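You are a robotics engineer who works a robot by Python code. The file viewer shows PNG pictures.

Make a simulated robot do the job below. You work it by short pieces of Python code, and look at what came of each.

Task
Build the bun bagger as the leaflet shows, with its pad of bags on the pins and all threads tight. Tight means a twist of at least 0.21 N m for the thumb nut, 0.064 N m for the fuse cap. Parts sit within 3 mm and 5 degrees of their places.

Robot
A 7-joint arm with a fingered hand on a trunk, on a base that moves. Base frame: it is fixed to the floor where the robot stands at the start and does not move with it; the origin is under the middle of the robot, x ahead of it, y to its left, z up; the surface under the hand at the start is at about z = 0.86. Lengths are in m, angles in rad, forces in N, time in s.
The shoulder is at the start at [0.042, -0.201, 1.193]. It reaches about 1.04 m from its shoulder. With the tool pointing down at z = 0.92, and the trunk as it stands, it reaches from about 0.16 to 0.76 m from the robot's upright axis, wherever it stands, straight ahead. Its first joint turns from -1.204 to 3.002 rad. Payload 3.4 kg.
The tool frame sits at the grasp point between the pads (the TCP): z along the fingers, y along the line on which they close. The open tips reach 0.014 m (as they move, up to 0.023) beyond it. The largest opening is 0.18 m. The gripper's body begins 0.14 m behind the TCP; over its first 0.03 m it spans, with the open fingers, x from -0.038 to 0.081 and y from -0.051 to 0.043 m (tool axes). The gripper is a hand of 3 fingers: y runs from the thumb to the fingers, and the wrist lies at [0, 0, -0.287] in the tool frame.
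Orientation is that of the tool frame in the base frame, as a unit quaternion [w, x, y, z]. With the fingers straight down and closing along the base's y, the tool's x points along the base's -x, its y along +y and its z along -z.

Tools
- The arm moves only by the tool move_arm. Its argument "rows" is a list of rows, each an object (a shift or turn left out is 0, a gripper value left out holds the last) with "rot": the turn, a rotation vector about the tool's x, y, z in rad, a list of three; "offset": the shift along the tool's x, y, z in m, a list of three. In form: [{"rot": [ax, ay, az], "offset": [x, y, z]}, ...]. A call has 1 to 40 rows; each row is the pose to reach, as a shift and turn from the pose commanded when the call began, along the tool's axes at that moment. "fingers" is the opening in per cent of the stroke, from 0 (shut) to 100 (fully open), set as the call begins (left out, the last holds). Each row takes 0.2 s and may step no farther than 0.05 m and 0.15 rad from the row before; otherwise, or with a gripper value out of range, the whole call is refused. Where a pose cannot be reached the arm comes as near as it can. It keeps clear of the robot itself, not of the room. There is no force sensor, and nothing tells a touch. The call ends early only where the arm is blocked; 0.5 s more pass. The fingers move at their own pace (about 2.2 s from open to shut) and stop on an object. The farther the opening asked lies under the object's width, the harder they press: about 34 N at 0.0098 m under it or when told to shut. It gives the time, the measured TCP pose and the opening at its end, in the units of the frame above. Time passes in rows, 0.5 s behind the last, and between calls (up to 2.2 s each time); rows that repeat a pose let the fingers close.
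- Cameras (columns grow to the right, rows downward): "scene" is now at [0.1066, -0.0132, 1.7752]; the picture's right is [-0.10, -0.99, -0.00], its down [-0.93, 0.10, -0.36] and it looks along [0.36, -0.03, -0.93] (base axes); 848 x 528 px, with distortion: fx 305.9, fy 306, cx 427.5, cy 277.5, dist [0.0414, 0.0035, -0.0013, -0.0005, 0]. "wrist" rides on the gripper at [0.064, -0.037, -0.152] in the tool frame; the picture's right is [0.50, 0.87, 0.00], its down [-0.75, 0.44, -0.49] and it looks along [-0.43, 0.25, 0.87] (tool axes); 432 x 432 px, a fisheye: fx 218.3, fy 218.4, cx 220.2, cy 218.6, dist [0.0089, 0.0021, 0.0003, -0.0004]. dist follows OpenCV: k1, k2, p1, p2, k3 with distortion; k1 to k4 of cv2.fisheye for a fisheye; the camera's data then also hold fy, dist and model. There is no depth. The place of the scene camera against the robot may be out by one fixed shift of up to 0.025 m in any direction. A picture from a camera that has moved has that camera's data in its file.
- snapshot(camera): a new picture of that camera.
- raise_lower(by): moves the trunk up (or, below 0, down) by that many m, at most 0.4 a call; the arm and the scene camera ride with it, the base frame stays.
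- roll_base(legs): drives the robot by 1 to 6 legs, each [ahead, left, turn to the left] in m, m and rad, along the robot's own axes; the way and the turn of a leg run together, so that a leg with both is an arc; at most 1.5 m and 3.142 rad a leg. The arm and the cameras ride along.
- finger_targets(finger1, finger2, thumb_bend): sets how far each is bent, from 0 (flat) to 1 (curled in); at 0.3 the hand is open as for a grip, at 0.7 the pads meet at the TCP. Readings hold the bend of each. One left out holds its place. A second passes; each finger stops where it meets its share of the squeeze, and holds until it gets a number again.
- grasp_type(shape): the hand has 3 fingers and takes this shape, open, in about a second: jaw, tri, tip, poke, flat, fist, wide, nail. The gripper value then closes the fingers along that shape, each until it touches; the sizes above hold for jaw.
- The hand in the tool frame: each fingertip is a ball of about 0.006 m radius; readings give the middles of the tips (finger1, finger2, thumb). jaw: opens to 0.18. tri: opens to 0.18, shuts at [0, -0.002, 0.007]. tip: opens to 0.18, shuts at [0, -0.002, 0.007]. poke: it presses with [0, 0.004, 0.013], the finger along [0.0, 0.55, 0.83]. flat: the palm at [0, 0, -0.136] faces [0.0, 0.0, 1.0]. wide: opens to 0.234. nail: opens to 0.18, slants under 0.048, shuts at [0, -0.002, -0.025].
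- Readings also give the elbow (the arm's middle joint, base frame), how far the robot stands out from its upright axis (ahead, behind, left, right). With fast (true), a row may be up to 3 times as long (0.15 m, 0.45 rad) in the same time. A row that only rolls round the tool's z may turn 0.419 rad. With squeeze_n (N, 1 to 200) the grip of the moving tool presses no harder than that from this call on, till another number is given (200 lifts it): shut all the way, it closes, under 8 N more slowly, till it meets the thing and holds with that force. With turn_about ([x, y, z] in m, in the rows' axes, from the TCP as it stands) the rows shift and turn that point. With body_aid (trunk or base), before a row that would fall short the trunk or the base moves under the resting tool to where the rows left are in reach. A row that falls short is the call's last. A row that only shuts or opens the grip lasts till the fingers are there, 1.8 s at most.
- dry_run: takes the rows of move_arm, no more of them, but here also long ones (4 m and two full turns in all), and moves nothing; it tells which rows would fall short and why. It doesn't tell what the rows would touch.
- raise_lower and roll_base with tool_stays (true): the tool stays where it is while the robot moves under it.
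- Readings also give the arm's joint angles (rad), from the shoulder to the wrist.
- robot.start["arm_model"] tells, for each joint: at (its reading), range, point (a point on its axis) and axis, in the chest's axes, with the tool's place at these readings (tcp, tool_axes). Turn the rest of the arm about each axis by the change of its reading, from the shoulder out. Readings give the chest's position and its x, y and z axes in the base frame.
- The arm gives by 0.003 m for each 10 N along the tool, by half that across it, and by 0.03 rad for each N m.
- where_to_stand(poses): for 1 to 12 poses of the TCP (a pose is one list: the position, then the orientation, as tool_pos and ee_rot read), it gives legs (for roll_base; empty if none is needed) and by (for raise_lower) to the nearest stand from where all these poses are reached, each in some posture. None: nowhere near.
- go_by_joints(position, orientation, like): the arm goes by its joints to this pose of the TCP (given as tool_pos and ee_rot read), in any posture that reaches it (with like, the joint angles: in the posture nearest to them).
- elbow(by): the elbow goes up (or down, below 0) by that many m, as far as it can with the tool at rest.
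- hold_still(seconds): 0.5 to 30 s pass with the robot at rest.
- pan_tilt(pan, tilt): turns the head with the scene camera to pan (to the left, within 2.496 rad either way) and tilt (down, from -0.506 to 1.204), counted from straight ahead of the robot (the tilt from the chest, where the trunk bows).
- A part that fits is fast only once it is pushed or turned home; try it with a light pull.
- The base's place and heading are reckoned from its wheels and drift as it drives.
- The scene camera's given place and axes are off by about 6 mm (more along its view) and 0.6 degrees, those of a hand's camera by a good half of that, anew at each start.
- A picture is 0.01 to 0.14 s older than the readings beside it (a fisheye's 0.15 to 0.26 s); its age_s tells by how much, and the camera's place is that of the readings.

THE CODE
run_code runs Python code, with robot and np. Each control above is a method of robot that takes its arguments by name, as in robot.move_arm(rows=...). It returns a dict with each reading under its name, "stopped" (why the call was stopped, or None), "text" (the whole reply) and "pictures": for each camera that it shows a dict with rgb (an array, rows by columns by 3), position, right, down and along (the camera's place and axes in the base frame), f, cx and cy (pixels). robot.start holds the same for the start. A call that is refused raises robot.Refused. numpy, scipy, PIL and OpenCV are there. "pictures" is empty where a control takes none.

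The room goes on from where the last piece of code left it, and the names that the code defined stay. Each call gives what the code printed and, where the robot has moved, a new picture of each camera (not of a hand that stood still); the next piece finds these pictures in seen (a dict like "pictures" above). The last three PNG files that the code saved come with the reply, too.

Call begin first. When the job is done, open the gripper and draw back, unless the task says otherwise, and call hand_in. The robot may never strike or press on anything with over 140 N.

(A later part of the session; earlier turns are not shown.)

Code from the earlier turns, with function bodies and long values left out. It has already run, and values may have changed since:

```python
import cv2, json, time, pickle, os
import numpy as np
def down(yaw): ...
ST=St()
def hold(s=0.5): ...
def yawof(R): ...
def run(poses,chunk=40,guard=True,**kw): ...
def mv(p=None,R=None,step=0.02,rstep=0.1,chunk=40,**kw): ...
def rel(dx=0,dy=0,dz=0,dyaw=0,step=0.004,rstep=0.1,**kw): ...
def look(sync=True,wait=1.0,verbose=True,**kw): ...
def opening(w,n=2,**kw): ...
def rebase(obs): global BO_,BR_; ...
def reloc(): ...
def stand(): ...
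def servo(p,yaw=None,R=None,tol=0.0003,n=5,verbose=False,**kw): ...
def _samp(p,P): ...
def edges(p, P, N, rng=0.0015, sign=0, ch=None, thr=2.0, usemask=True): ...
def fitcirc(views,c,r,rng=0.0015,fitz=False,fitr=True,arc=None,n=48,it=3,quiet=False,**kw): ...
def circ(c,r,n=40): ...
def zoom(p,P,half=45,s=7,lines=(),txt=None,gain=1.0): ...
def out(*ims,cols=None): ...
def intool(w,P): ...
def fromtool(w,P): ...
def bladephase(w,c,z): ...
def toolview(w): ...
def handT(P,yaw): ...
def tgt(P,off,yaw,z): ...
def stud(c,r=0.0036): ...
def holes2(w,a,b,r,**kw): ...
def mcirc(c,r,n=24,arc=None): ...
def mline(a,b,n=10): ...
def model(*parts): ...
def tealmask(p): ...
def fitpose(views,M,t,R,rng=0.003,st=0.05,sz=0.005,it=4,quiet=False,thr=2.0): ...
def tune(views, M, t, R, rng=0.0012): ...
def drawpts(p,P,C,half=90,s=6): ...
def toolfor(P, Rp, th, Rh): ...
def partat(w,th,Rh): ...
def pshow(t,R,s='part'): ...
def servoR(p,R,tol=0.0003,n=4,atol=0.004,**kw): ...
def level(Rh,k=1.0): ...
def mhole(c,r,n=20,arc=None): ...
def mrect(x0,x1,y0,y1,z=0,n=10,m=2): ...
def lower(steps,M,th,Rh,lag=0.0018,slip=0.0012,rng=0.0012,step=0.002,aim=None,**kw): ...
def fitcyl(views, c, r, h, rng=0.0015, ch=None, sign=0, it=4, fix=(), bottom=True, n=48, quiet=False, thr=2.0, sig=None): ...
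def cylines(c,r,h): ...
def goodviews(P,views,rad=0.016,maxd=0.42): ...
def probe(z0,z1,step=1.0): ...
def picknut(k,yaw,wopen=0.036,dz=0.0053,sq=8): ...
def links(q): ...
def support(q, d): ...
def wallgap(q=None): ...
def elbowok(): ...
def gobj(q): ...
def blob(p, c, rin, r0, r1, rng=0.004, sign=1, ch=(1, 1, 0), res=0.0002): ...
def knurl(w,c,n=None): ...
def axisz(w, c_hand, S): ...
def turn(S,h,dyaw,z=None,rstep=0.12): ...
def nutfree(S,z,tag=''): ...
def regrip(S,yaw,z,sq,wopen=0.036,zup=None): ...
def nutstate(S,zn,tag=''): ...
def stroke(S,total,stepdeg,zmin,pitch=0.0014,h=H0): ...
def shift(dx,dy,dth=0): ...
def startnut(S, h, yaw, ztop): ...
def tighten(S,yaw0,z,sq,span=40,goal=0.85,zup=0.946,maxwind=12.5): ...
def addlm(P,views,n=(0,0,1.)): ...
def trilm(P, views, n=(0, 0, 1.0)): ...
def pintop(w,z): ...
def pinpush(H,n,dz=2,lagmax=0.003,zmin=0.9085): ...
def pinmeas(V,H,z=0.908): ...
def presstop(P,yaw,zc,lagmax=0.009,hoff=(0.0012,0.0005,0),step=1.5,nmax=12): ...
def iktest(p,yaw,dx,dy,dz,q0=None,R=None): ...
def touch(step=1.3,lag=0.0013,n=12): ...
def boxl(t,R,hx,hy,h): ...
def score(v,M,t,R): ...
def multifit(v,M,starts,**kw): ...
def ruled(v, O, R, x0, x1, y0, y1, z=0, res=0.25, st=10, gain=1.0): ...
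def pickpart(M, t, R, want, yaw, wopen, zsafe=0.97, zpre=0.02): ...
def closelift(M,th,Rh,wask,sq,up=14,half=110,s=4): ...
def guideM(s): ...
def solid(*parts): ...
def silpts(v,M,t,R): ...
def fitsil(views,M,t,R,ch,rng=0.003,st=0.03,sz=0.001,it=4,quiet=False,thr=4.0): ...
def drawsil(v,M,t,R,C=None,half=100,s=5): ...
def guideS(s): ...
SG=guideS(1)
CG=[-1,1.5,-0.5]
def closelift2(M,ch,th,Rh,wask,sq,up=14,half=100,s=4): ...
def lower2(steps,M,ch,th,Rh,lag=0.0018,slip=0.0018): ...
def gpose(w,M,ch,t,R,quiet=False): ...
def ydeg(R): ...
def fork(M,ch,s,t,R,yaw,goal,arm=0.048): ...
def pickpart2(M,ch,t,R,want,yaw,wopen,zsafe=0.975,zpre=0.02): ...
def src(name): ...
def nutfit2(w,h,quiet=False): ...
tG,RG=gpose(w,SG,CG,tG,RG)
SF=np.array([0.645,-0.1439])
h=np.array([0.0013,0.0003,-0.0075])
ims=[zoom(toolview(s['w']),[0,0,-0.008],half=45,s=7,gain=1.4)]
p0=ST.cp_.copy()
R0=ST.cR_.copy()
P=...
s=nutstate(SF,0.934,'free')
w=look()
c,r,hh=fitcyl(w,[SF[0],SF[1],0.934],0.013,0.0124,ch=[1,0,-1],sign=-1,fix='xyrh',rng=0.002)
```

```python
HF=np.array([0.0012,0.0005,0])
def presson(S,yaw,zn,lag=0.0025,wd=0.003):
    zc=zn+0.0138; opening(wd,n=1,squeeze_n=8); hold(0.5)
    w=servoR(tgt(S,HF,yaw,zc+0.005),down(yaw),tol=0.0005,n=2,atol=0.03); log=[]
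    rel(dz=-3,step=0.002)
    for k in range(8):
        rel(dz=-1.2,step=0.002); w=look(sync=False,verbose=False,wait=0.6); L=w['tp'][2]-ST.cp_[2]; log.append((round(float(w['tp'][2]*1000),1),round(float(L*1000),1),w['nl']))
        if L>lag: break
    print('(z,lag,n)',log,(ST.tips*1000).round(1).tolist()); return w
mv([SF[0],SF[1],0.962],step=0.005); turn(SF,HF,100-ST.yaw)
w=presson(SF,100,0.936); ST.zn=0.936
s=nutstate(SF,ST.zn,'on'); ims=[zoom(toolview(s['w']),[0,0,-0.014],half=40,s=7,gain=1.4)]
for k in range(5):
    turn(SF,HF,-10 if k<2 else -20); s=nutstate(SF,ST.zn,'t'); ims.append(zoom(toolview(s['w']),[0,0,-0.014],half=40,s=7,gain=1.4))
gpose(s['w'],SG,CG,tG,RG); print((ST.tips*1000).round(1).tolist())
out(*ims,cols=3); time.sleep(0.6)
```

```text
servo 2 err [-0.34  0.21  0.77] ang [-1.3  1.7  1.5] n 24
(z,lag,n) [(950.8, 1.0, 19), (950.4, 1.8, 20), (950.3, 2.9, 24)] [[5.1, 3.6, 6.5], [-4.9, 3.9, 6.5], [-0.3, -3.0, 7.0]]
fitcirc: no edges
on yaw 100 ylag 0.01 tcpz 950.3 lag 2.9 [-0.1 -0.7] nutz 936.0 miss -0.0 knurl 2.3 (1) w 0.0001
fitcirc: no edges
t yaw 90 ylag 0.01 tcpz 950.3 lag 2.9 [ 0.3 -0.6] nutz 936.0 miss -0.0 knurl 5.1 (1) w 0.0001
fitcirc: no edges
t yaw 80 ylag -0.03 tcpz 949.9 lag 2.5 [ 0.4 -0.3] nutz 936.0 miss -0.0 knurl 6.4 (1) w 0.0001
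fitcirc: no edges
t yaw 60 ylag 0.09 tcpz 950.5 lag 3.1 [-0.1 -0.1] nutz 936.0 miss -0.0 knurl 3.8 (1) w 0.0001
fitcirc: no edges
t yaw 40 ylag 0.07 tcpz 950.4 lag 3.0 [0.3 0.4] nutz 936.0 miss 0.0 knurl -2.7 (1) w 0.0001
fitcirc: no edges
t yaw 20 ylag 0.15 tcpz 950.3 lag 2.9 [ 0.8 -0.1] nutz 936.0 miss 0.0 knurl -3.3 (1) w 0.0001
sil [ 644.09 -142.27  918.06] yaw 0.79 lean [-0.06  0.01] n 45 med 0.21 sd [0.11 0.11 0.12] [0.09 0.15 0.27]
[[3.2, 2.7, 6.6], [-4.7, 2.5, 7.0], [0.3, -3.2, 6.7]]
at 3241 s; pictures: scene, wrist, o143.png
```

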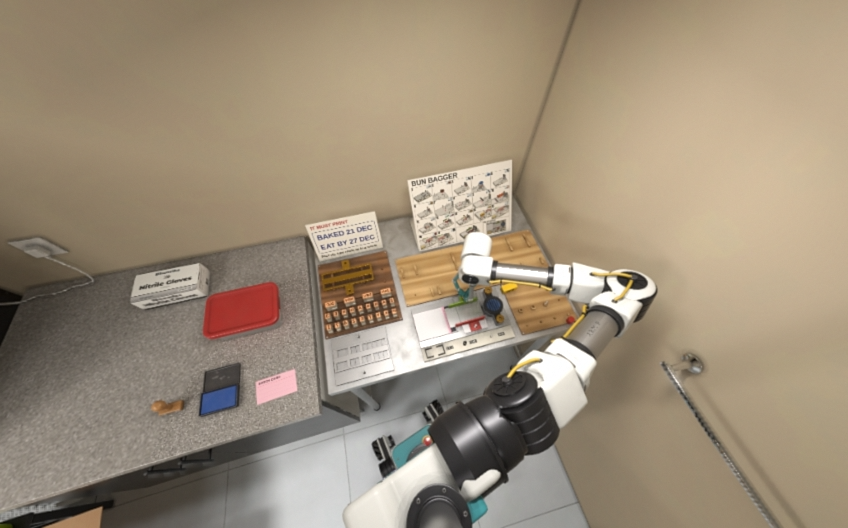

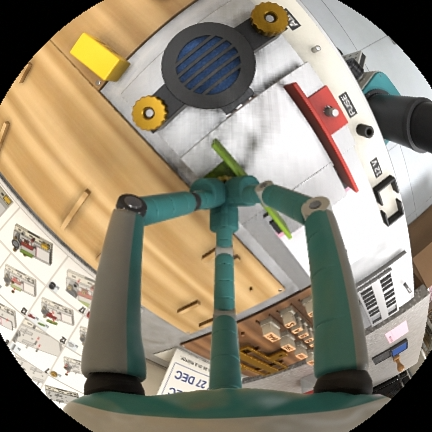

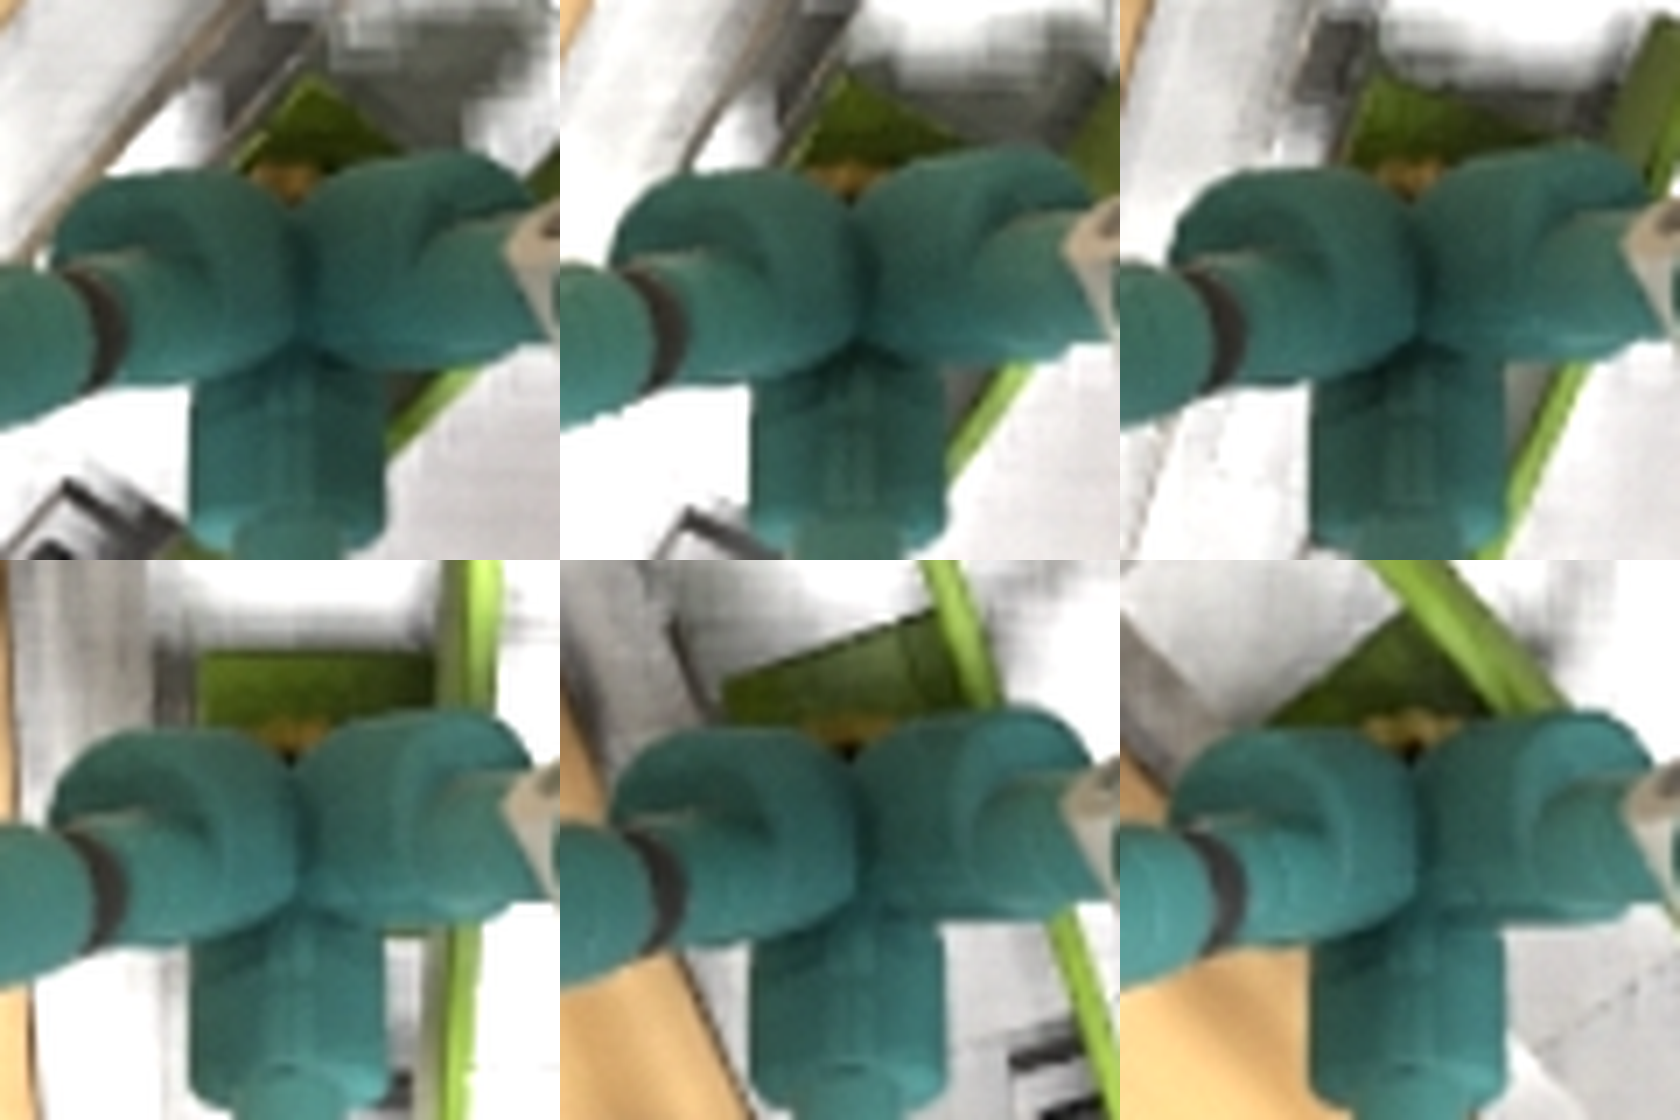

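```python
def lagstate(tag=''):
    w=look(sync=False,verbose=False,wait=0.6); dy=(yawof(w['tR'])-yawof(ST.cR_)+180)%360-180; L=w['tp'][2]-ST.cp_[2]
    print(tag,'yaw %.0f ylag %.2f z %.1f lag %.1f'%(ST.yaw,dy,w['tp'][2]*1000,L*1000),((w['tp']-ST.cp_)[:2]*1000).round(1),'r',(np.linalg.norm(ST.tips[:,:2],axis=1)*1000).round(1),'n',w['nl'],'q7 %.2f'%ST.q[6]); return w,L,dy
ims=[]
for k in range(6):
    turn(SF,HF,-35); w,L,dy=lagstate(); ims.append(zoom(toolview(w),[-0.010,-0.006,-0.02],half=20,s=10,gain=1.6))
rel(dz=12,step=0.004); opening(0.04,n=1); hold(0.6)
s=nutstate(SF,0.936,'free'); w=s['w']; gpose(w,SG,CG,tG,RG)
ims.append(zoom(w,[SF[0],SF[1],0.93],half=25,s=8,gain=1.3,lines=[circ([SF[0],SF[1],0.936],0.013),circ([SF[0],SF[1],0.936],0.0049)]))
out(*ims,cols=4); time.sleep(0.6)
```

```text
yaw -15 ylag 0.23 z 950.4 lag 3.0 [ 1.3 -1. ] r [4.2 5.8 3.2] n 32 q7 -0.26
 yaw -50 ylag 0.23 z 950.2 lag 2.7 [ 0.3 -0.1] r [6.  5.6 3.9] n 26 q7 0.36
 yaw -85 ylag 0.18 z 950.2 lag 2.8 [0.6 0.6] r [5.4 5.6 3.9] n 39 q7 0.97
 yaw -120 ylag 0.31 z 950.5 lag 3.1 [0.6 1. ] r [5.4 5.6 3.9] n 23 q7 1.57
 yaw -155 ylag 0.09 z 950.4 lag 3.0 [0.9 1.1] r [5.4 5.6 3.9] n 10 q7 2.19
 yaw -190 ylag 0.09 z 950.0 lag 2.6 [1.6 1.5] r [5.4 5.6 3.9] n 12 q7 2.79
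free yaw -190 ylag 0.00 tcpz 960.2 lag 0.7 [0.4 0. ] nutz 937.1 miss -0.3 knurl -6.7 (5) w 0.0396
sil [ 643.54 -142.95  918.27] yaw 0.67 lean [-0.02 -0.01] n 41 med 0.20 sd [0.11 0.11 0.21] [0.16 0.13 0.27]
at 3259 s; pictures: scene, wrist, o144.png
```

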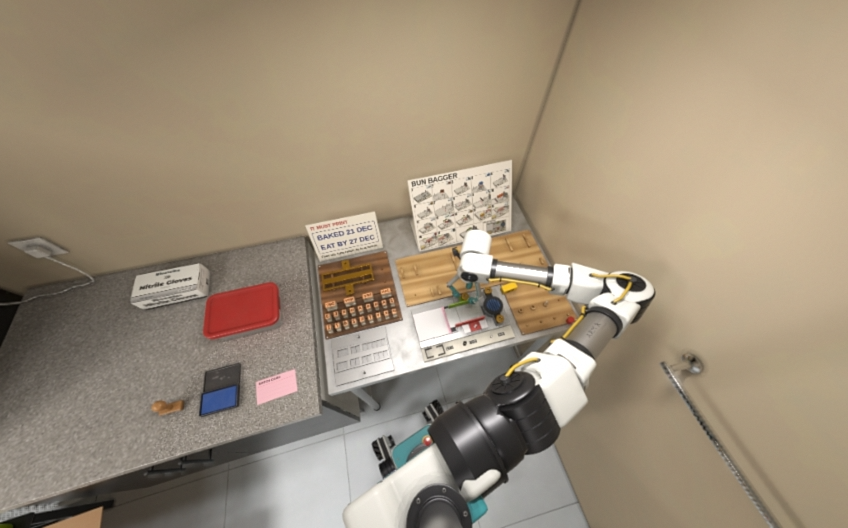

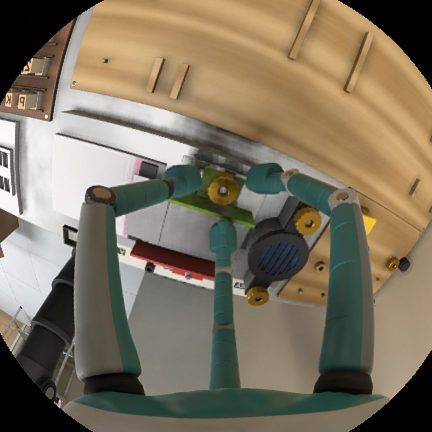

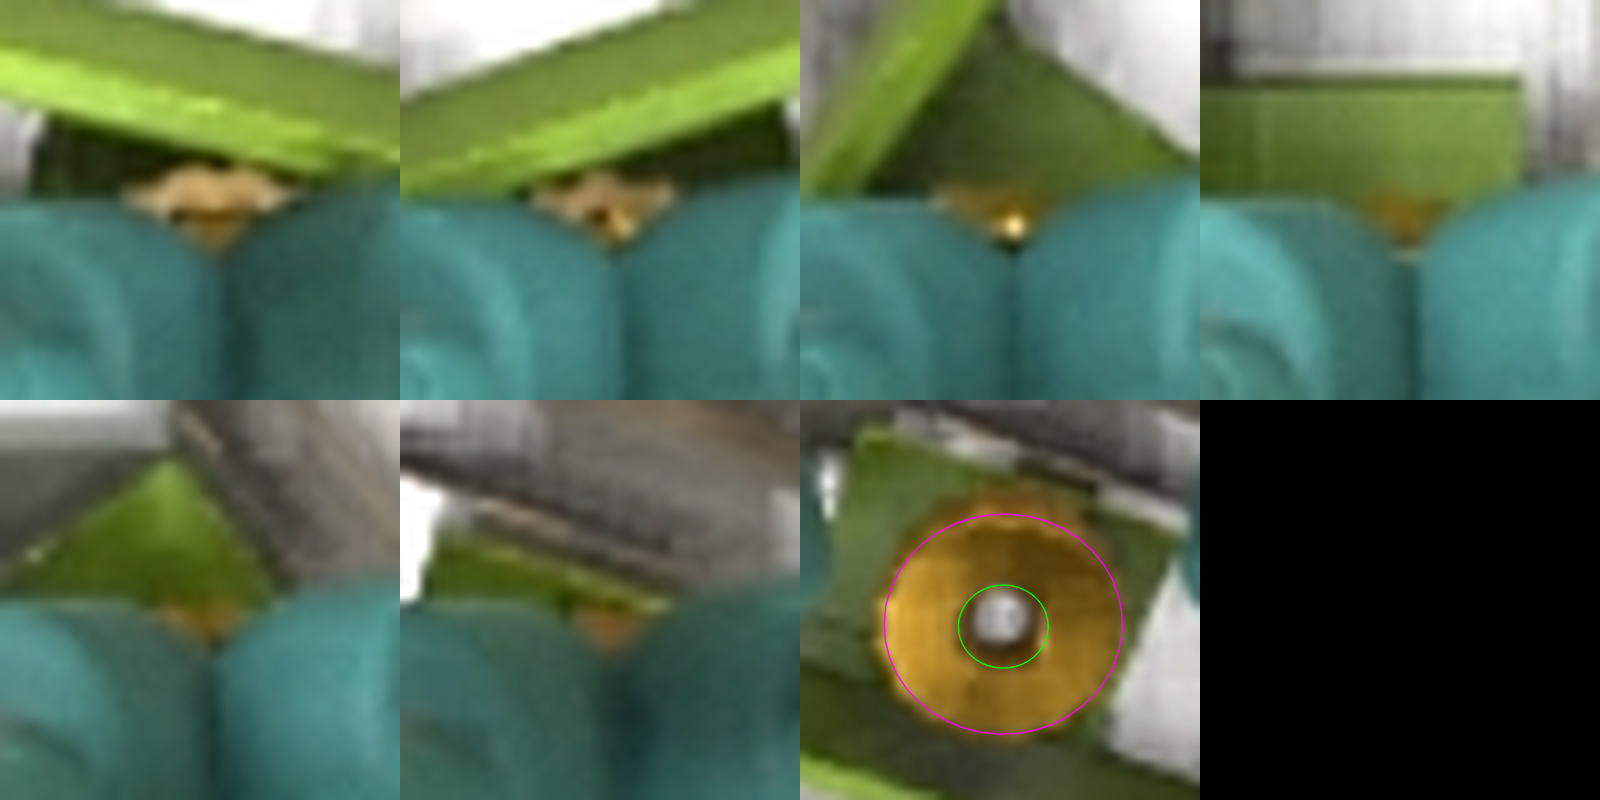

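```python
w=look(verbose=False); mv([SF[0],SF[1],0.962],step=0.005); turn(SF,HF,30-ST.yaw,rstep=0.14)
s=nutstate(SF,0.937,'before'); ref=s['w']
w=presson(SF,30,0.937,wd=0.012); ims=[]
for k in range(8):
    if k: turn(SF,HF,-6)
    w,L,dy=lagstate(); ims.append(zoom(toolview(w),[0,0,-0.016],half=28,s=8,gain=1.6))
gpose(w,SG,CG,tG,RG)
out(*ims,cols=4); time.sleep(0.6)
```

```text
before yaw 30 ylag 0.04 tcpz 962.5 lag 0.5 [-0.3 -0.1] nutz 936.5 miss -0.1 knurl -1.7 (7) w 0.0396
servo 1 err [ 0.22 -0.18  0.02] ang [-2.  -0.4  0. ] n 39
(z,lag,n) [(951.0, -0.6, 42), (950.1, -0.2, 43), (950.3, 1.2, 43), (950.1, 2.2, 43), (950.0, 3.3, 43)] [[10.3, 7.9, 7.2], [-11.2, 6.1, 6.9], [-0.2, -11.3, 7.6]]
 yaw 30 ylag -0.01 z 950.0 lag 3.2 [-0.1 -0. ] r [13.  11.7 11.3] n 43 q7 -1.04
 yaw 24 ylag 0.18 z 950.0 lag 3.2 [0.4 0.8] r [12.1 14.1 11.3] n 43 q7 -0.94
 yaw 18 ylag 0.23 z 950.3 lag 3.5 [0.8 0.5] r [12.  14.5 11.3] n 38 q7 -0.84
 yaw 12 ylag 0.00 z 949.8 lag 3.0 [0.6 0.4] r [11.9 12.9 11.3] n 24 q7 -0.73
 yaw 6 ylag 0.26 z 949.9 lag 3.2 [1.9 0.6] r [12.2  8.7 11.3] n 18 q7 -0.62
 yaw 0 ylag 0.35 z 949.4 lag 2.6 [0.2 0.6] r [11.3 11.8 11.3] n 16 q7 -0.52
 yaw -6 ylag 0.12 z 950.0 lag 3.3 [0.3 0.3] r [11.7 11.9 11.3] n 19 q7 -0.41
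 yaw -12 ylag 0.01 z 950.1 lag 3.4 [ 1.  -0.3] r [13.3 13.6 11.3] n 30 q7 -0.31
sil [ 644.62 -143.16  918.1 ] yaw 0.56 lean [-0.05  0.01] n 33 med 0.30 sd [0.11 0.11 0.29] [0.13 0.21 0.3 ]
at 3289 s; pictures: scene, wrist, o145.png
```

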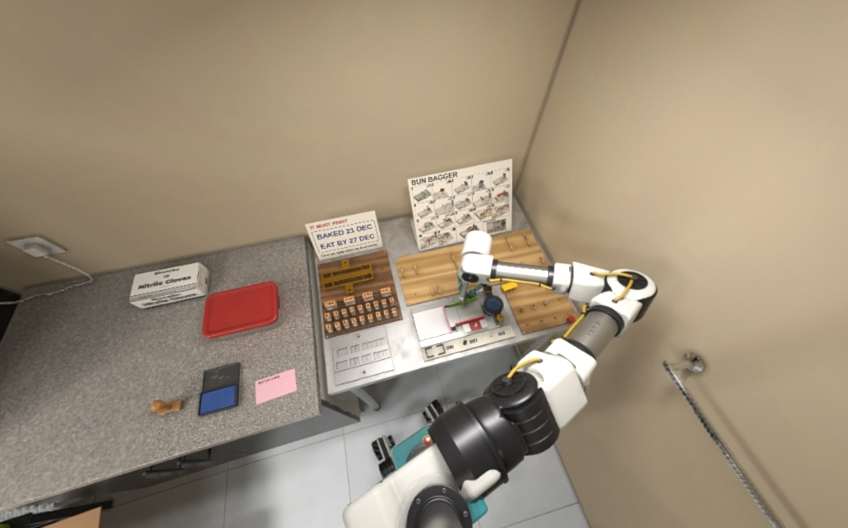

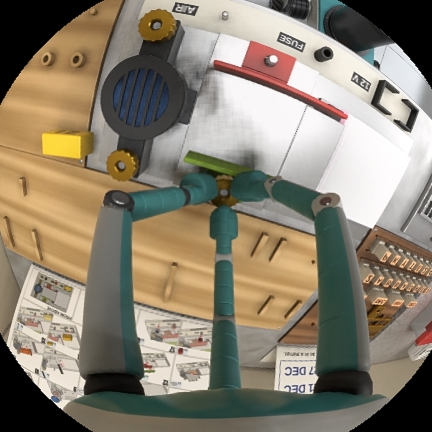

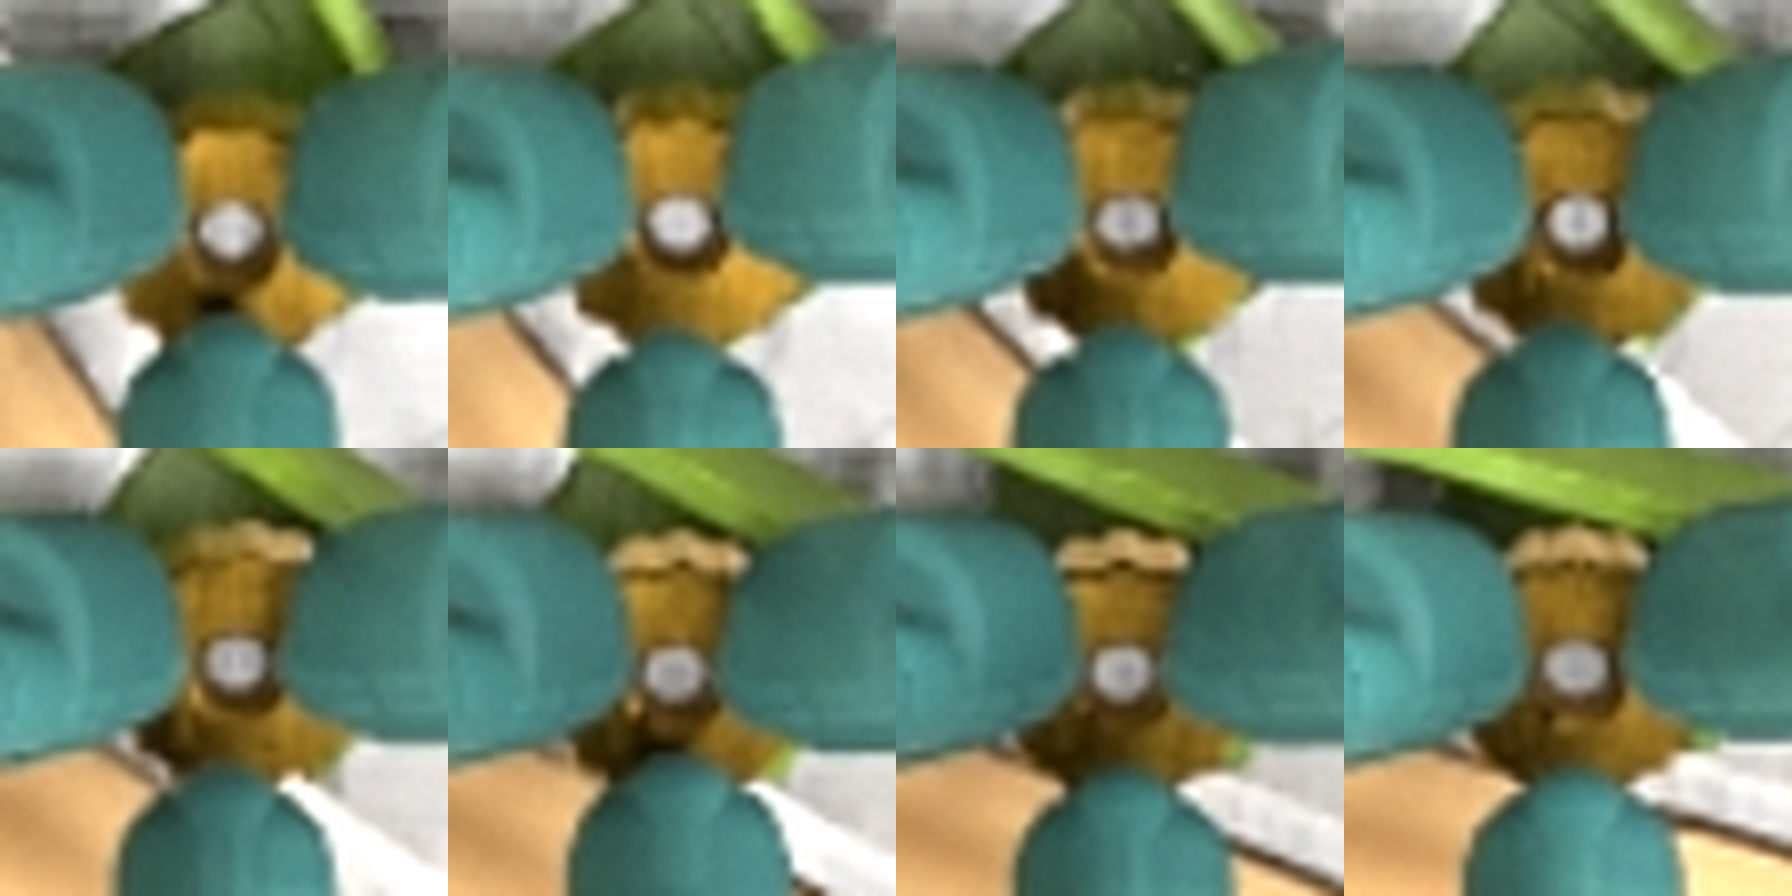

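```python
ims=[]
for k in range(6):
    turn(SF,HF,-30); w,L,dy=lagstate(); ims.append(zoom(toolview(w),[0,0,-0.016],half=28,s=8,gain=1.6))
rel(dz=12,step=0.004); opening(0.04,n=1); hold(0.6)
s=nutstate(SF,0.936,'free'); w=s['w']; gpose(w,SG,CG,tG,RG)
ims.append(zoom(w,[SF[0],SF[1],0.93],half=28,s=8,gain=1.3,lines=[circ([SF[0],SF[1],0.936],0.013),circ([SF[0],SF[1],0.936],0.0049)]))
out(*ims,cols=4); time.sleep(0.6)
```

```text
yaw -42 ylag 0.01 z 949.8 lag 3.0 [1.2 1. ] r [12.4 12.1 11.4] n 35 q7 0.22
 yaw -72 ylag 0.40 z 949.9 lag 3.1 [1.4 0.3] r [11.2 11.8 12.8] n 31 q7 0.73
 yaw -102 ylag 0.21 z 949.6 lag 2.8 [ 1.3 -0.5] r [12.7 11.7 12.8] n 30 q7 1.26
 yaw -132 ylag 0.28 z 950.2 lag 3.4 [1.7 0.3] r [11.5 12.5 12.6] n 15 q7 1.78
 yaw -162 ylag -0.06 z 949.0 lag 2.3 [ 2.6 -1.1] r [12.6 11.2 10.8] n 10 q7 2.31
 yaw -192 ylag 0.08 z 949.4 lag 2.6 [ 2.2 -1.8] r [12.6 12.7 12.9] n 10 q7 2.82
free yaw -192 ylag 0.12 tcpz 959.0 lag 0.3 [ 1.7 -0.4] nutz 935.8 miss -0.1 knurl 2.9 (7) w 0.0389
sil [ 644.07 -143.15  918.07] yaw 0.50 lean [ 0.02 -0.01] n 41 med 0.27 sd [0.11 0.11 0.24] [0.17 0.14 0.28]
at 3306 s; pictures: scene, wrist, o146.png
```

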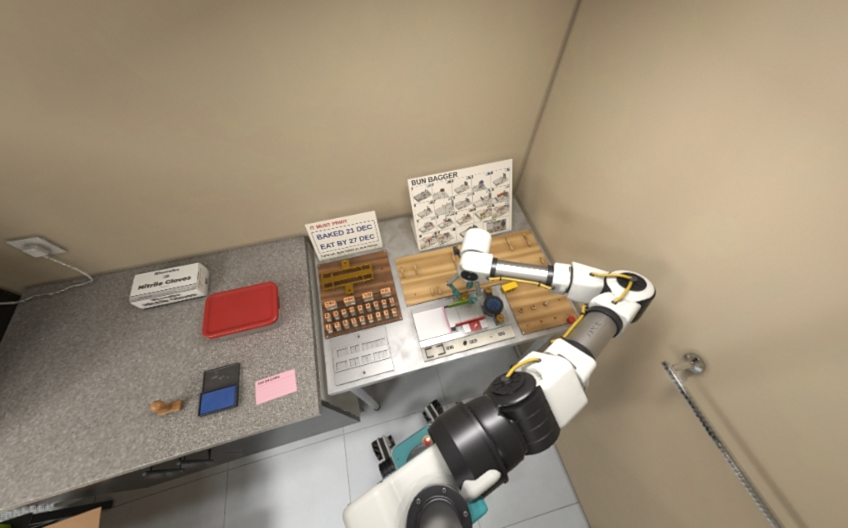

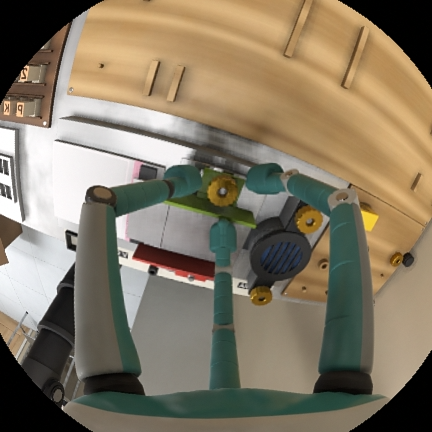

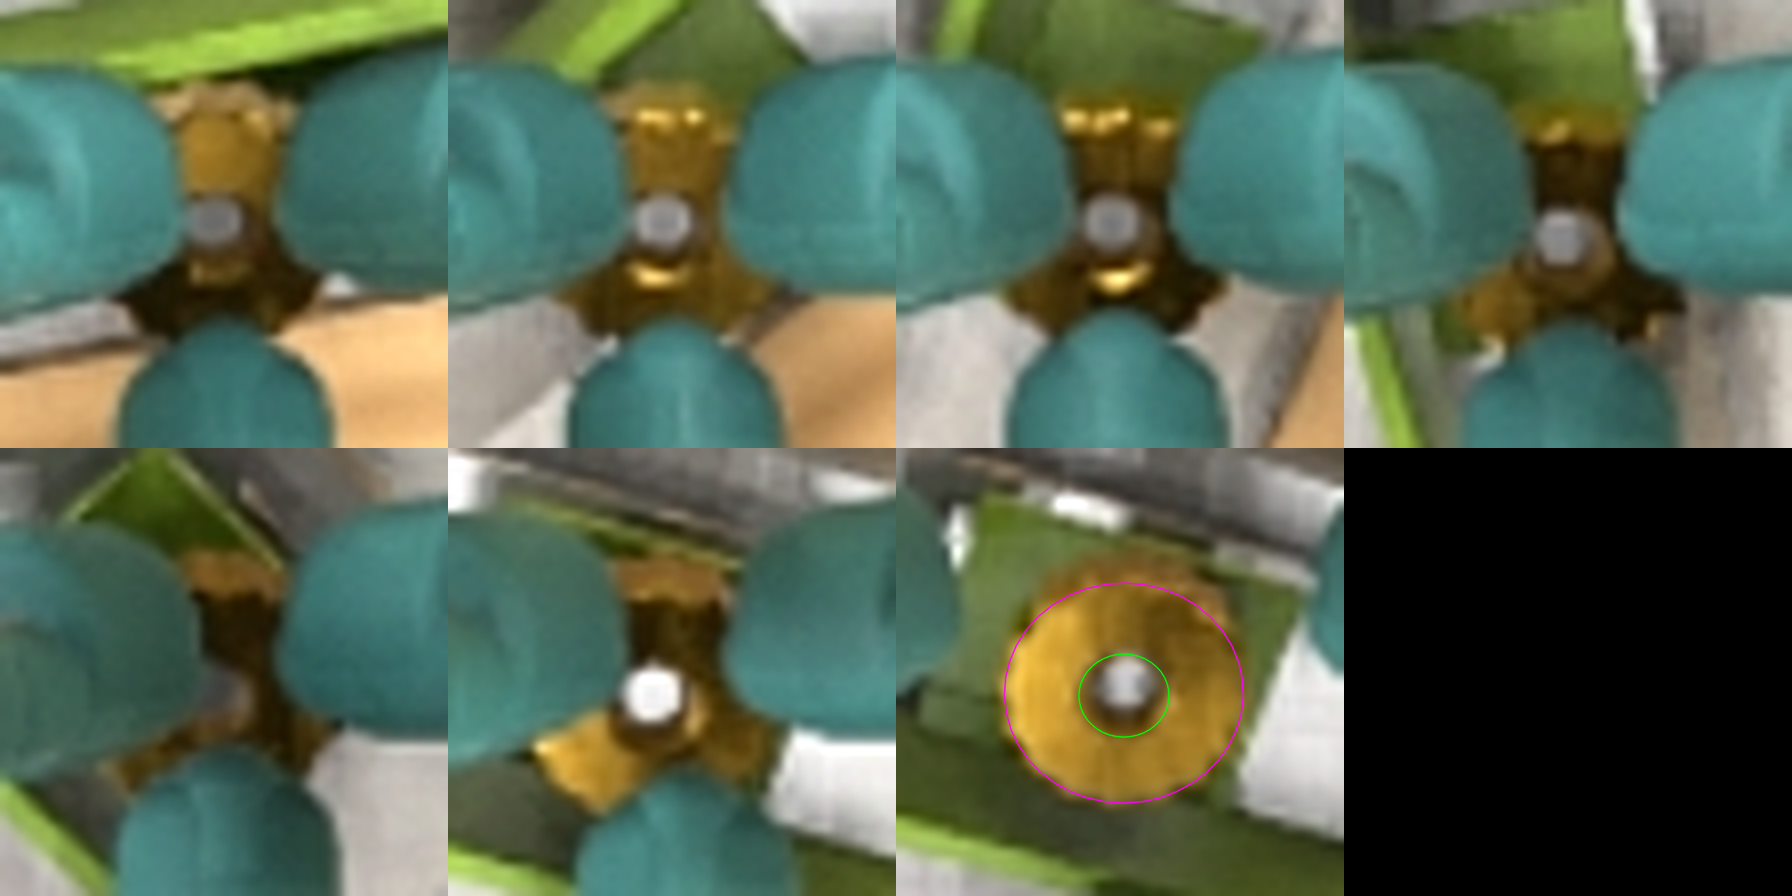

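```python
def measnut(S,M,ch,t,R,yaw=30):
    w=look(verbose=False); mv([S[0],S[1],0.962],step=0.005); turn(S,HF,yaw-ST.yaw,rstep=0.145)
    s=nutstate(S,ST.zn,'nut'); ST.zn=s['z']; t2,R2=gpose(s['w'],M,ch,t,R); return s,t2,R2
def spin(S,y0,y1,wd,lag=0.0025,stepdeg=48,off=(0,0),pitch=0.0014,dymax=0.9):
    S2=np.array(S)+off; turn(S2,HF,y0-ST.yaw,rstep=0.145); w=presson(S2,y0,ST.zn,lag=lag,wd=wd); log=[]; ims=[]
    while ST.yaw>y1+1:
        a=min(stepdeg,ST.yaw-y1); turn(S2,HF,-a,z=ST.cp_[2]-pitch*a/360*0.7); w=look(sync=False,verbose=False,wait=0.6); dy=(yawof(w['tR'])-yawof(ST.cR_)+180)%360-180; d=(w['tp']-ST.cp_)*1000
        log.append('%d: yl %.2f z %.1f d(%.1f %.1f %.1f) r%s'%(ST.yaw,dy,w['tp'][2]*1000,*d,(np.linalg.norm(ST.tips[:,:2],axis=1)*1000).round().astype(int))); ims.append(zoom(toolview(w),[0,0,-0.016],half=30,s=5,gain=1.6))
        if dy>dymax or np.linalg.norm(d[:2])>4.5: break
    print('\n'.join(log)); rel(dz=14,step=0.004); opening(0.04,n=1); hold(0.5); return ims
ims=[]
s,tG,RG=measnut(SF,SG,CG,tG,RG)
for k in range(2):
    ims+=spin(SF,98,-190,0.008); s,tG,RG=measnut(SF,SG,CG,tG,RG)
    if abs(ydeg(RG))>4: break
out(*ims,cols=6); time.sleep(0.6)
```

```text
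nut yaw 30 ylag -0.19 tcpz 960.9 lag -1.1 [-1.9  0.8] nutz 935.6 miss -0.0 knurl 4.9 (7) w 0.0389
sil [ 644.2  -142.31  918.17] yaw 0.47 lean [-0.1  -0.01] n 62 med 0.28 sd [0.11 0.11 0.12] [0.08 0.16 0.27]
servo 1 err [ 0.31 -0.33  0.06] ang [-7.  -2.5  5.1] n 21
(z,lag,n) [(950.3, 0.1, 21), (949.7, 0.7, 23), (949.6, 1.9, 21), (949.3, 2.7, 20)] [[9.3, 5.1, 7.4], [-9.0, 5.4, 7.4], [-0.1, -10.5, 7.5]]
50: yl 0.38 z 949.7 d(0.2 -1.3 3.2) r[11 10 11]
2: yl 0.36 z 949.2 d(-1.1 -0.6 2.9) r[11 10 11]
-46: yl 0.25 z 949.0 d(-0.3 0.1 2.8) r[11 10 11]
-94: yl 0.33 z 949.3 d(0.4 0.7 3.3) r[11 11 11]
-142: yl 0.30 z 950.1 d(1.7 1.4 4.2) r[ 9 10 11]
-190: yl 0.40 z 948.8 d(1.5 -1.1 3.0) r[10 11 10]
nut yaw 30 ylag -0.16 tcpz 962.0 lag 0.0 [-0.6 -0.2] nutz 935.5 miss -0.2 knurl 7.2 (7) w 0.0376
sil [ 644.46 -142.31  918.1 ] yaw 0.55 lean [-0.1  0. ] n 59 med 0.43 sd [0.11 0.11 0.13] [0.09 0.16 0.27]
servo 2 err [ 0.35  0.3  -0.17] ang [-2.6  1.9  2.2] n 20
(z,lag,n) [(950.6, 0.3, 22), (949.0, -0.1, 14), (948.9, 1.0, 13), (948.7, 2.0, 20), (948.7, 3.2, 20)] [[9.2, 4.5, 7.0], [-9.0, 4.9, 6.6], [-0.1, -10.4, 6.8]]
50: yl 0.03 z 949.3 d(-0.1 -0.3 4.0) r[ 9 10 10]
2: yl 0.26 z 949.0 d(-0.5 0.1 3.8) r[10 11 11]
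-46: yl 0.35 z 948.7 d(0.4 1.2 3.6) r[10  8 11]
-94: yl 0.20 z 948.8 d(0.6 0.7 3.9) r[11 10 11]
-142: yl 0.12 z 948.9 d(1.8 0.6 4.1) r[10 11 10]
-190: yl 0.02 z 948.0 d(1.6 0.7 3.3) r[11  9 10]
nut yaw 30 ylag -0.06 tcpz 962.5 lag 0.5 [0.1 0.1] nutz 934.7 miss 0.0 knurl -8.4 (7) w 0.0399
sil [ 644.38 -142.17  918.09] yaw 0.05 lean [-0.1  0. ] n 64 med 0.36 sd [0.11 0.11 0.12] [0.08 0.16 0.27]
at 3397 s; pictures: scene, wrist, o147.png
```

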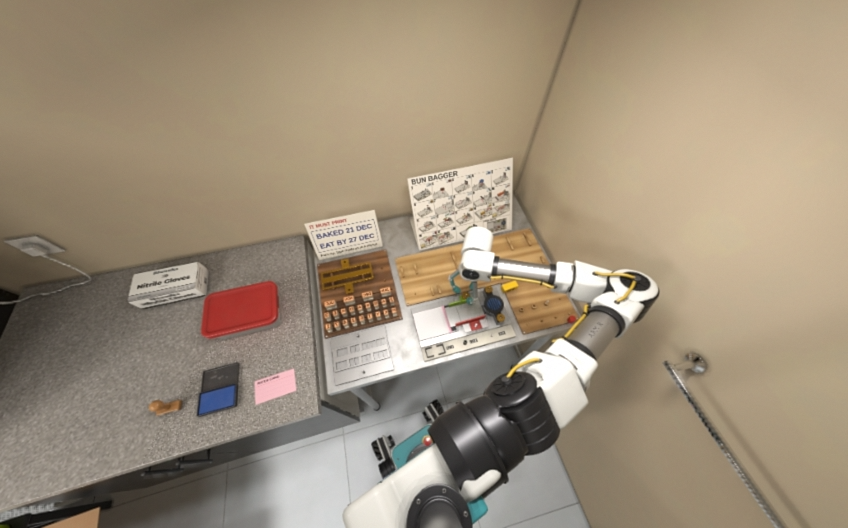

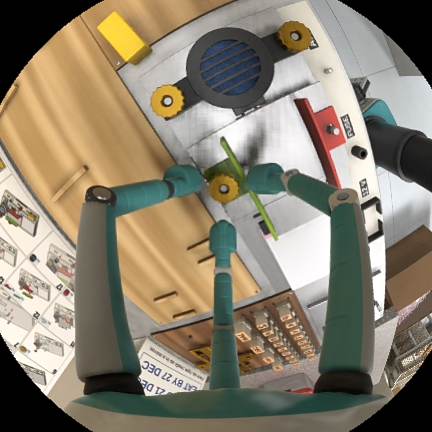

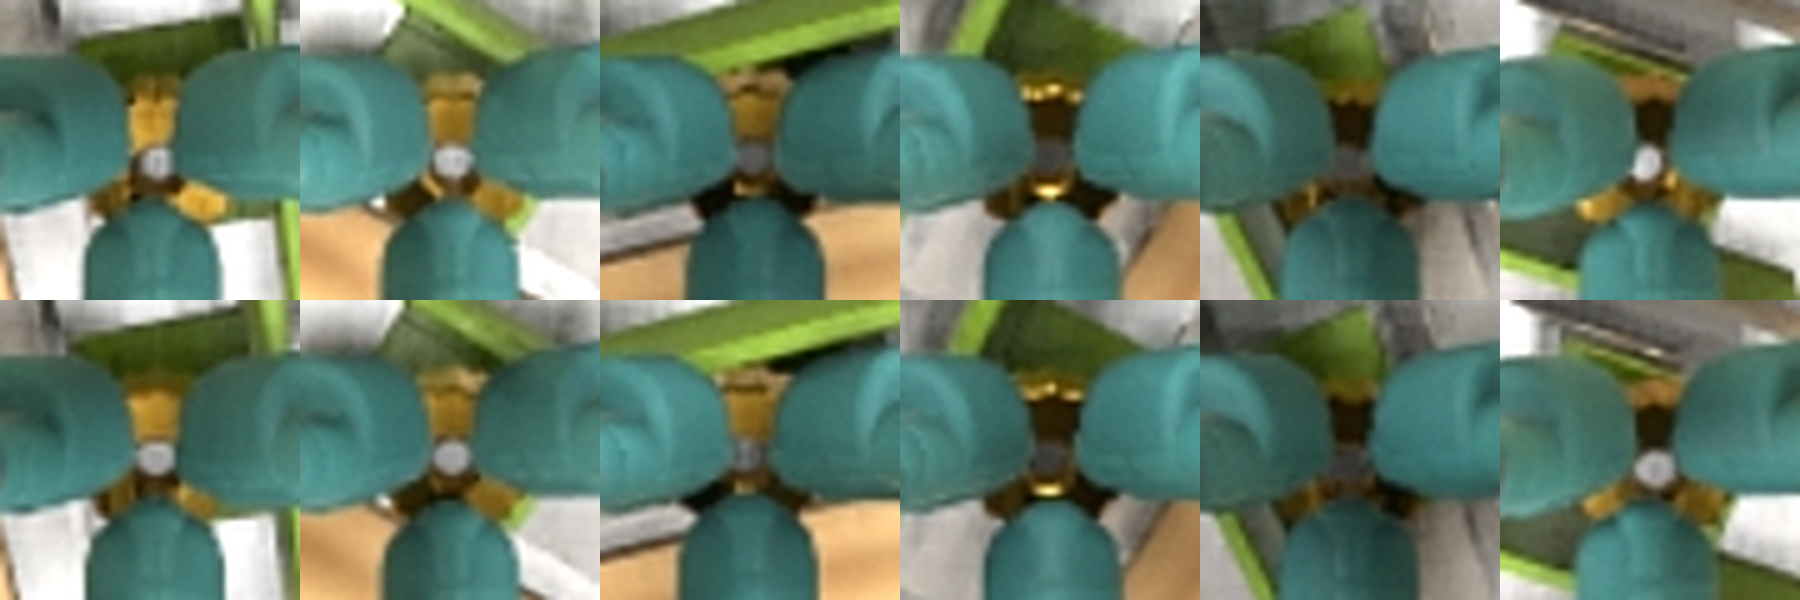

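```python
ims=[]
for k in range(3):
    ims+=spin(SF,98,-190,0.007,lag=0.0032,stepdeg=72); s,tG,RG=measnut(SF,SG,CG,tG,RG)
    if abs(ydeg(RG))>3.5: break
out(*ims,cols=4); time.sleep(0.6)
```

```text
servo 2 err [ 0.29  0.09 -0.32] ang [ 1.1 -5.4 -3.2] n 22
(z,lag,n) [(949.9, 0.3, 18), (948.8, 0.4, 22), (948.5, 1.3, 20), (948.2, 2.1, 12), (948.0, 3.2, 12), (947.9, 4.2, 12)] [[8.3, 5.1, 7.5], [-7.7, 5.6, 6.8], [-0.1, -8.5, 7.2]]
26: yl -0.32 z 946.6 d(0.9 -1.4 3.2) r[ 6  7 11]
-46: yl -0.08 z 947.9 d(0.6 0.8 4.6) r[ 9 10 10]
-118: yl 0.06 z 948.3 d(3.0 0.0 5.2) r[11 10 10]
-190: yl 0.05 z 947.6 d(1.6 -2.2 4.8) r[10 11 10]
nut yaw 30 ylag -0.09 tcpz 961.5 lag -0.5 [-1.8  2. ] nutz 933.6 miss -0.2 knurl 10.9 (7) w 0.0394
sil [ 644.48 -142.39  917.97] yaw 0.05 lean [-0.12  0.02] n 67 med 0.35 sd [0.11 0.11 0.12] [0.09 0.16 0.27]
servo 1 err [ 0.41 -0.06 -0.28] ang [1.1 1.6 0.3] n 22
(z,lag,n) [(948.9, 0.4, 21), (948.0, 0.7, 21), (947.3, 1.2, 20), (947.6, 2.7, 20), (947.4, 3.7, 21)] [[8.9, 4.4, 6.9], [-7.8, 5.5, 7.2], [-0.2, -9.5, 7.1]]
26: yl -0.00 z 947.7 d(-0.2 1.3 4.2) r[ 9 10 10]
-46: yl -0.15 z 947.9 d(1.3 2.5 4.6) r[10 10 10]
-118: yl -0.19 z 947.1 d(2.7 1.5 4.0) r[10 11 10]
-190: yl -0.01 z 946.7 d(2.6 1.0 3.8) r[10 10 10]
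nut yaw 30 ylag -0.31 tcpz 962.6 lag 0.6 [-1.1 -0.4] nutz 933.7 miss 0.2 knurl -5.6 (7) w 0.0404
sil [ 644.03 -142.26  917.95] yaw -0.32 lean [-0.12  0.03] n 67 med 0.40 sd [0.11 0.11 0.12] [0.08 0.16 0.27]
servo 1 err [ 0.34 -0.26  0.81] ang [-1.2  4.4  3.2] n 20
(z,lag,n) [(947.9, 0.4, 20), (946.9, 0.6, 20), (946.9, 1.8, 21), (947.0, 3.1, 22), (946.4, 3.7, 21)] [[8.8, 4.9, 7.4], [-7.7, 5.7, 6.5], [0.0, -9.3, 7.2]]
26: yl 0.20 z 946.9 d(0.3 0.7 4.4) r[10 11 10]
-46: yl 0.16 z 946.7 d(1.5 1.6 4.4) r[ 9 11 10]
-118: yl -0.08 z 946.2 d(2.6 0.2 4.1) r[11 10 10]
-190: yl 0.14 z 946.2 d(2.7 -1.4 4.3) r[10 10  9]
nut yaw 30 ylag -0.13 tcpz 962.4 lag 0.4 [-0.9  0.5] nutz 933.7 miss 0.5 knurl 9.1 (6) w 0.0393
sil [ 644.01 -142.27  917.99] yaw -0.15 lean [-0.13  0.02] n 70 med 0.42 sd [0.11 0.11 0.13] [0.09 0.15 0.27]
at 3515 s; pictures: scene, wrist, o148.png
```

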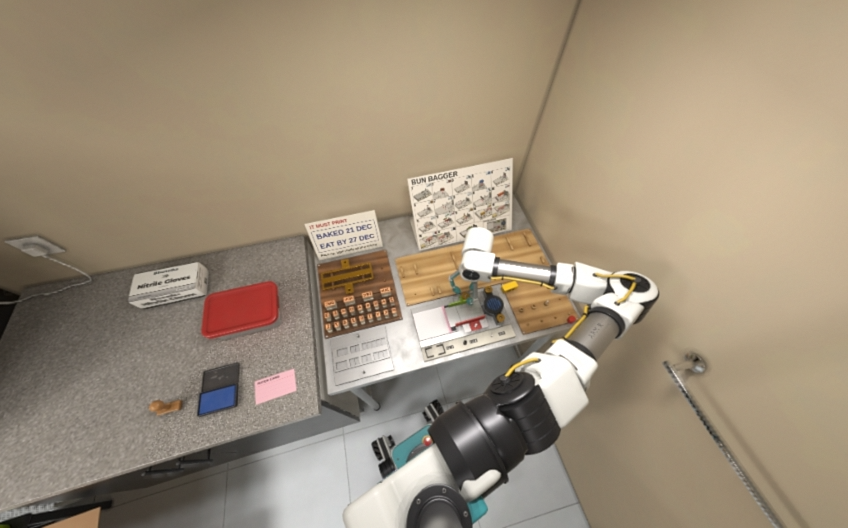

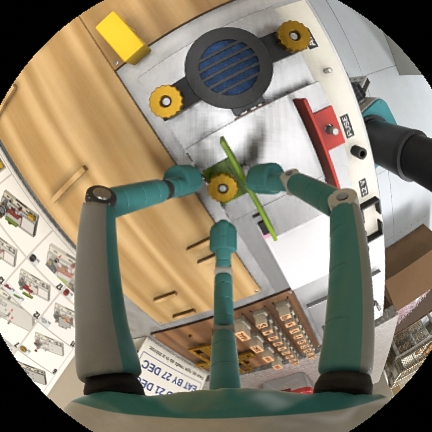

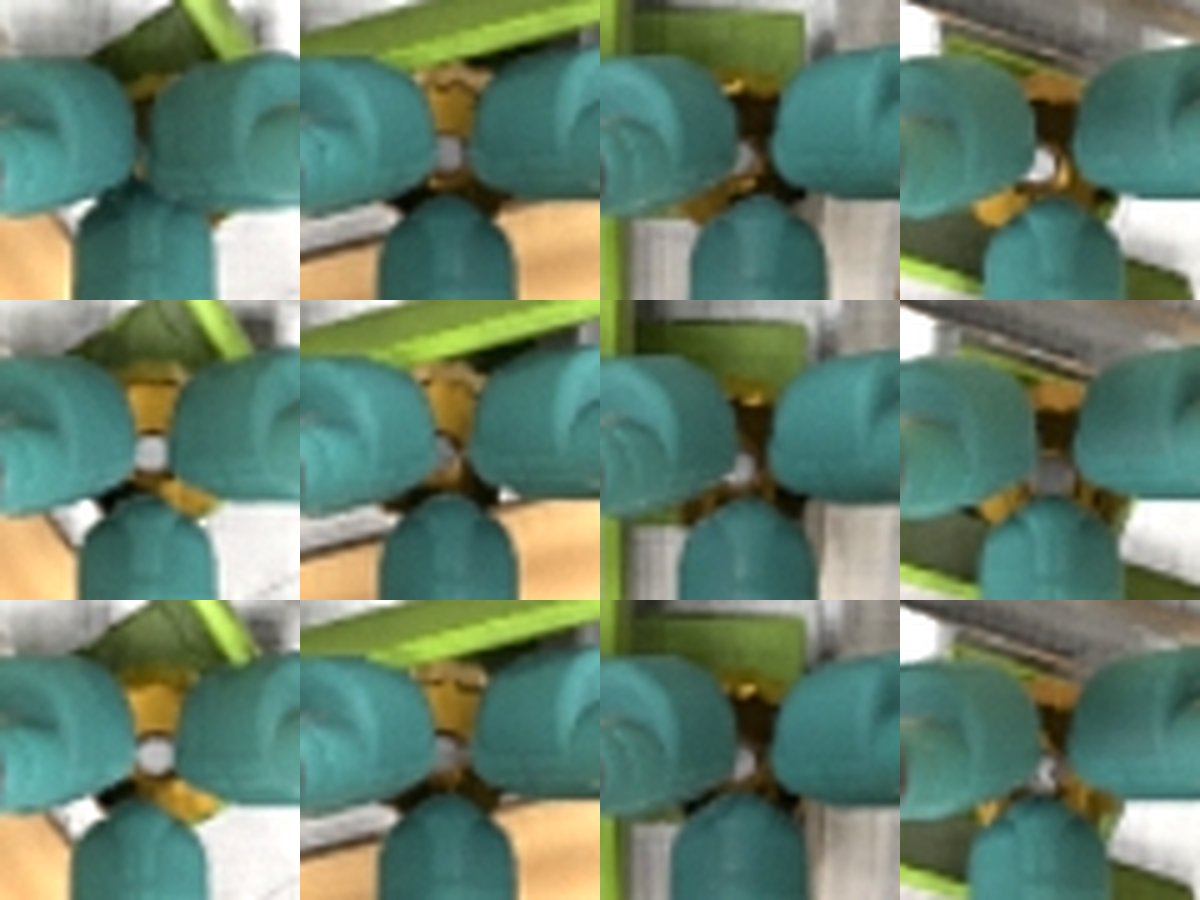

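```python
ims=[]
for k in range(3):
    ST.zn=0.9328-0.0007*k
    ims+=spin(SF,98,-190,0.0055,lag=0.0032,stepdeg=72); s,tG,RG=measnut(SF,SG,CG,tG,RG)
    if abs(ydeg(RG))>3.0: break
out(*ims,cols=4); time.sleep(0.6)
```

```text
servo 2 err [-0.24  0.77  0.39] ang [-5.4 -1.7  7. ] n 17
(z,lag,n) [(947.7, 0.7, 21), (946.4, 0.5, 20), (946.1, 1.5, 20), (946.4, 2.9, 20), (945.9, 3.7, 19)] [[8.1, 4.1, 6.9], [-8.3, 3.8, 7.8], [0.1, -10.5, 6.8]]
26: yl 0.44 z 945.8 d(-0.6 0.9 3.8) r[8 9 9]
-46: yl 0.45 z 946.2 d(0.7 0.8 4.4) r[11 10  9]
-118: yl 0.37 z 945.9 d(2.9 1.1 4.3) r[ 9 10  9]
-190: yl 0.30 z 944.1 d(2.3 2.6 2.7) r[5 5 8]
nut yaw 30 ylag -0.09 tcpz 961.0 lag -1.0 [-0.6  0.4] nutz 932.2 miss -0.3 knurl -9.3 (6) w 0.0385
sil [ 644.21 -142.54  917.99] yaw -0.24 lean [-0.09  0.02] n 66 med 0.40 sd [0.11 0.11 0.12] [0.09 0.16 0.27]
servo 2 err [-0.24  0.06 -0.06] ang [-7.4  2.2  3.6] n 22
(z,lag,n) [(946.2, -0.5, 18), (945.6, 0.0, 19), (945.3, 0.9, 21), (945.4, 2.3, 20), (945.6, 3.6, 19)] [[7.4, 4.7, 6.1], [-7.8, 4.2, 7.2], [0.2, -8.9, 7.5]]
26: yl 0.17 z 945.1 d(0.3 1.1 3.4) r[ 8  9 10]
-46: yl 0.21 z 945.3 d(0.6 1.6 3.8) r[11 11  9]
-118: yl 0.39 z 945.3 d(0.7 2.3 4.0) r[9 8 9]
-190: yl 0.16 z 943.8 d(0.8 0.3 2.7) r[7 5 6]
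nut yaw 30 ylag -0.02 tcpz 962.1 lag 0.1 [-0.5  0.2] nutz 932.5 miss 0.3 knurl -11.0 (6) w 0.0398
sil [ 644.35 -142.14  917.99] yaw -0.53 lean [-0.12  0.01] n 69 med 0.28 sd [0.11 0.11 0.12] [0.08 0.15 0.27]
servo 1 err [-0.33  0.06 -0.59] ang [2.  1.7 0.5] n 21
(z,lag,n) [(945.9, -0.6, 21), (945.0, -0.4, 11), (944.9, 0.7, 22), (945.1, 2.1, 21), (945.0, 3.3, 21)] [[7.1, 4.9, 7.2], [-6.5, 4.1, 7.3], [-0.2, -9.3, 7.4]]
26: yl 0.18 z 945.0 d(1.2 0.5 3.4) r[9 9 9]
-46: yl 0.20 z 945.1 d(0.7 1.5 3.7) r[11 10  9]
-118: yl 0.03 z 945.3 d(2.3 -0.3 4.1) r[ 9 10 10]
-190: yl 0.14 z 945.2 d(2.4 -0.5 4.2) r[ 9  9 11]
nut yaw 30 ylag -0.36 tcpz 961.4 lag -0.6 [-1.8 -0.7] nutz 931.6 miss 0.3 knurl -9.8 (8) w 0.0391
sil [ 644.65 -142.62  918.08] yaw -0.86 lean [-0.09  0.01] n 65 med 0.38 sd [0.11 0.11 0.13] [0.09 0.16 0.27]
at 3634 s; pictures: scene, wrist, o149.png
```

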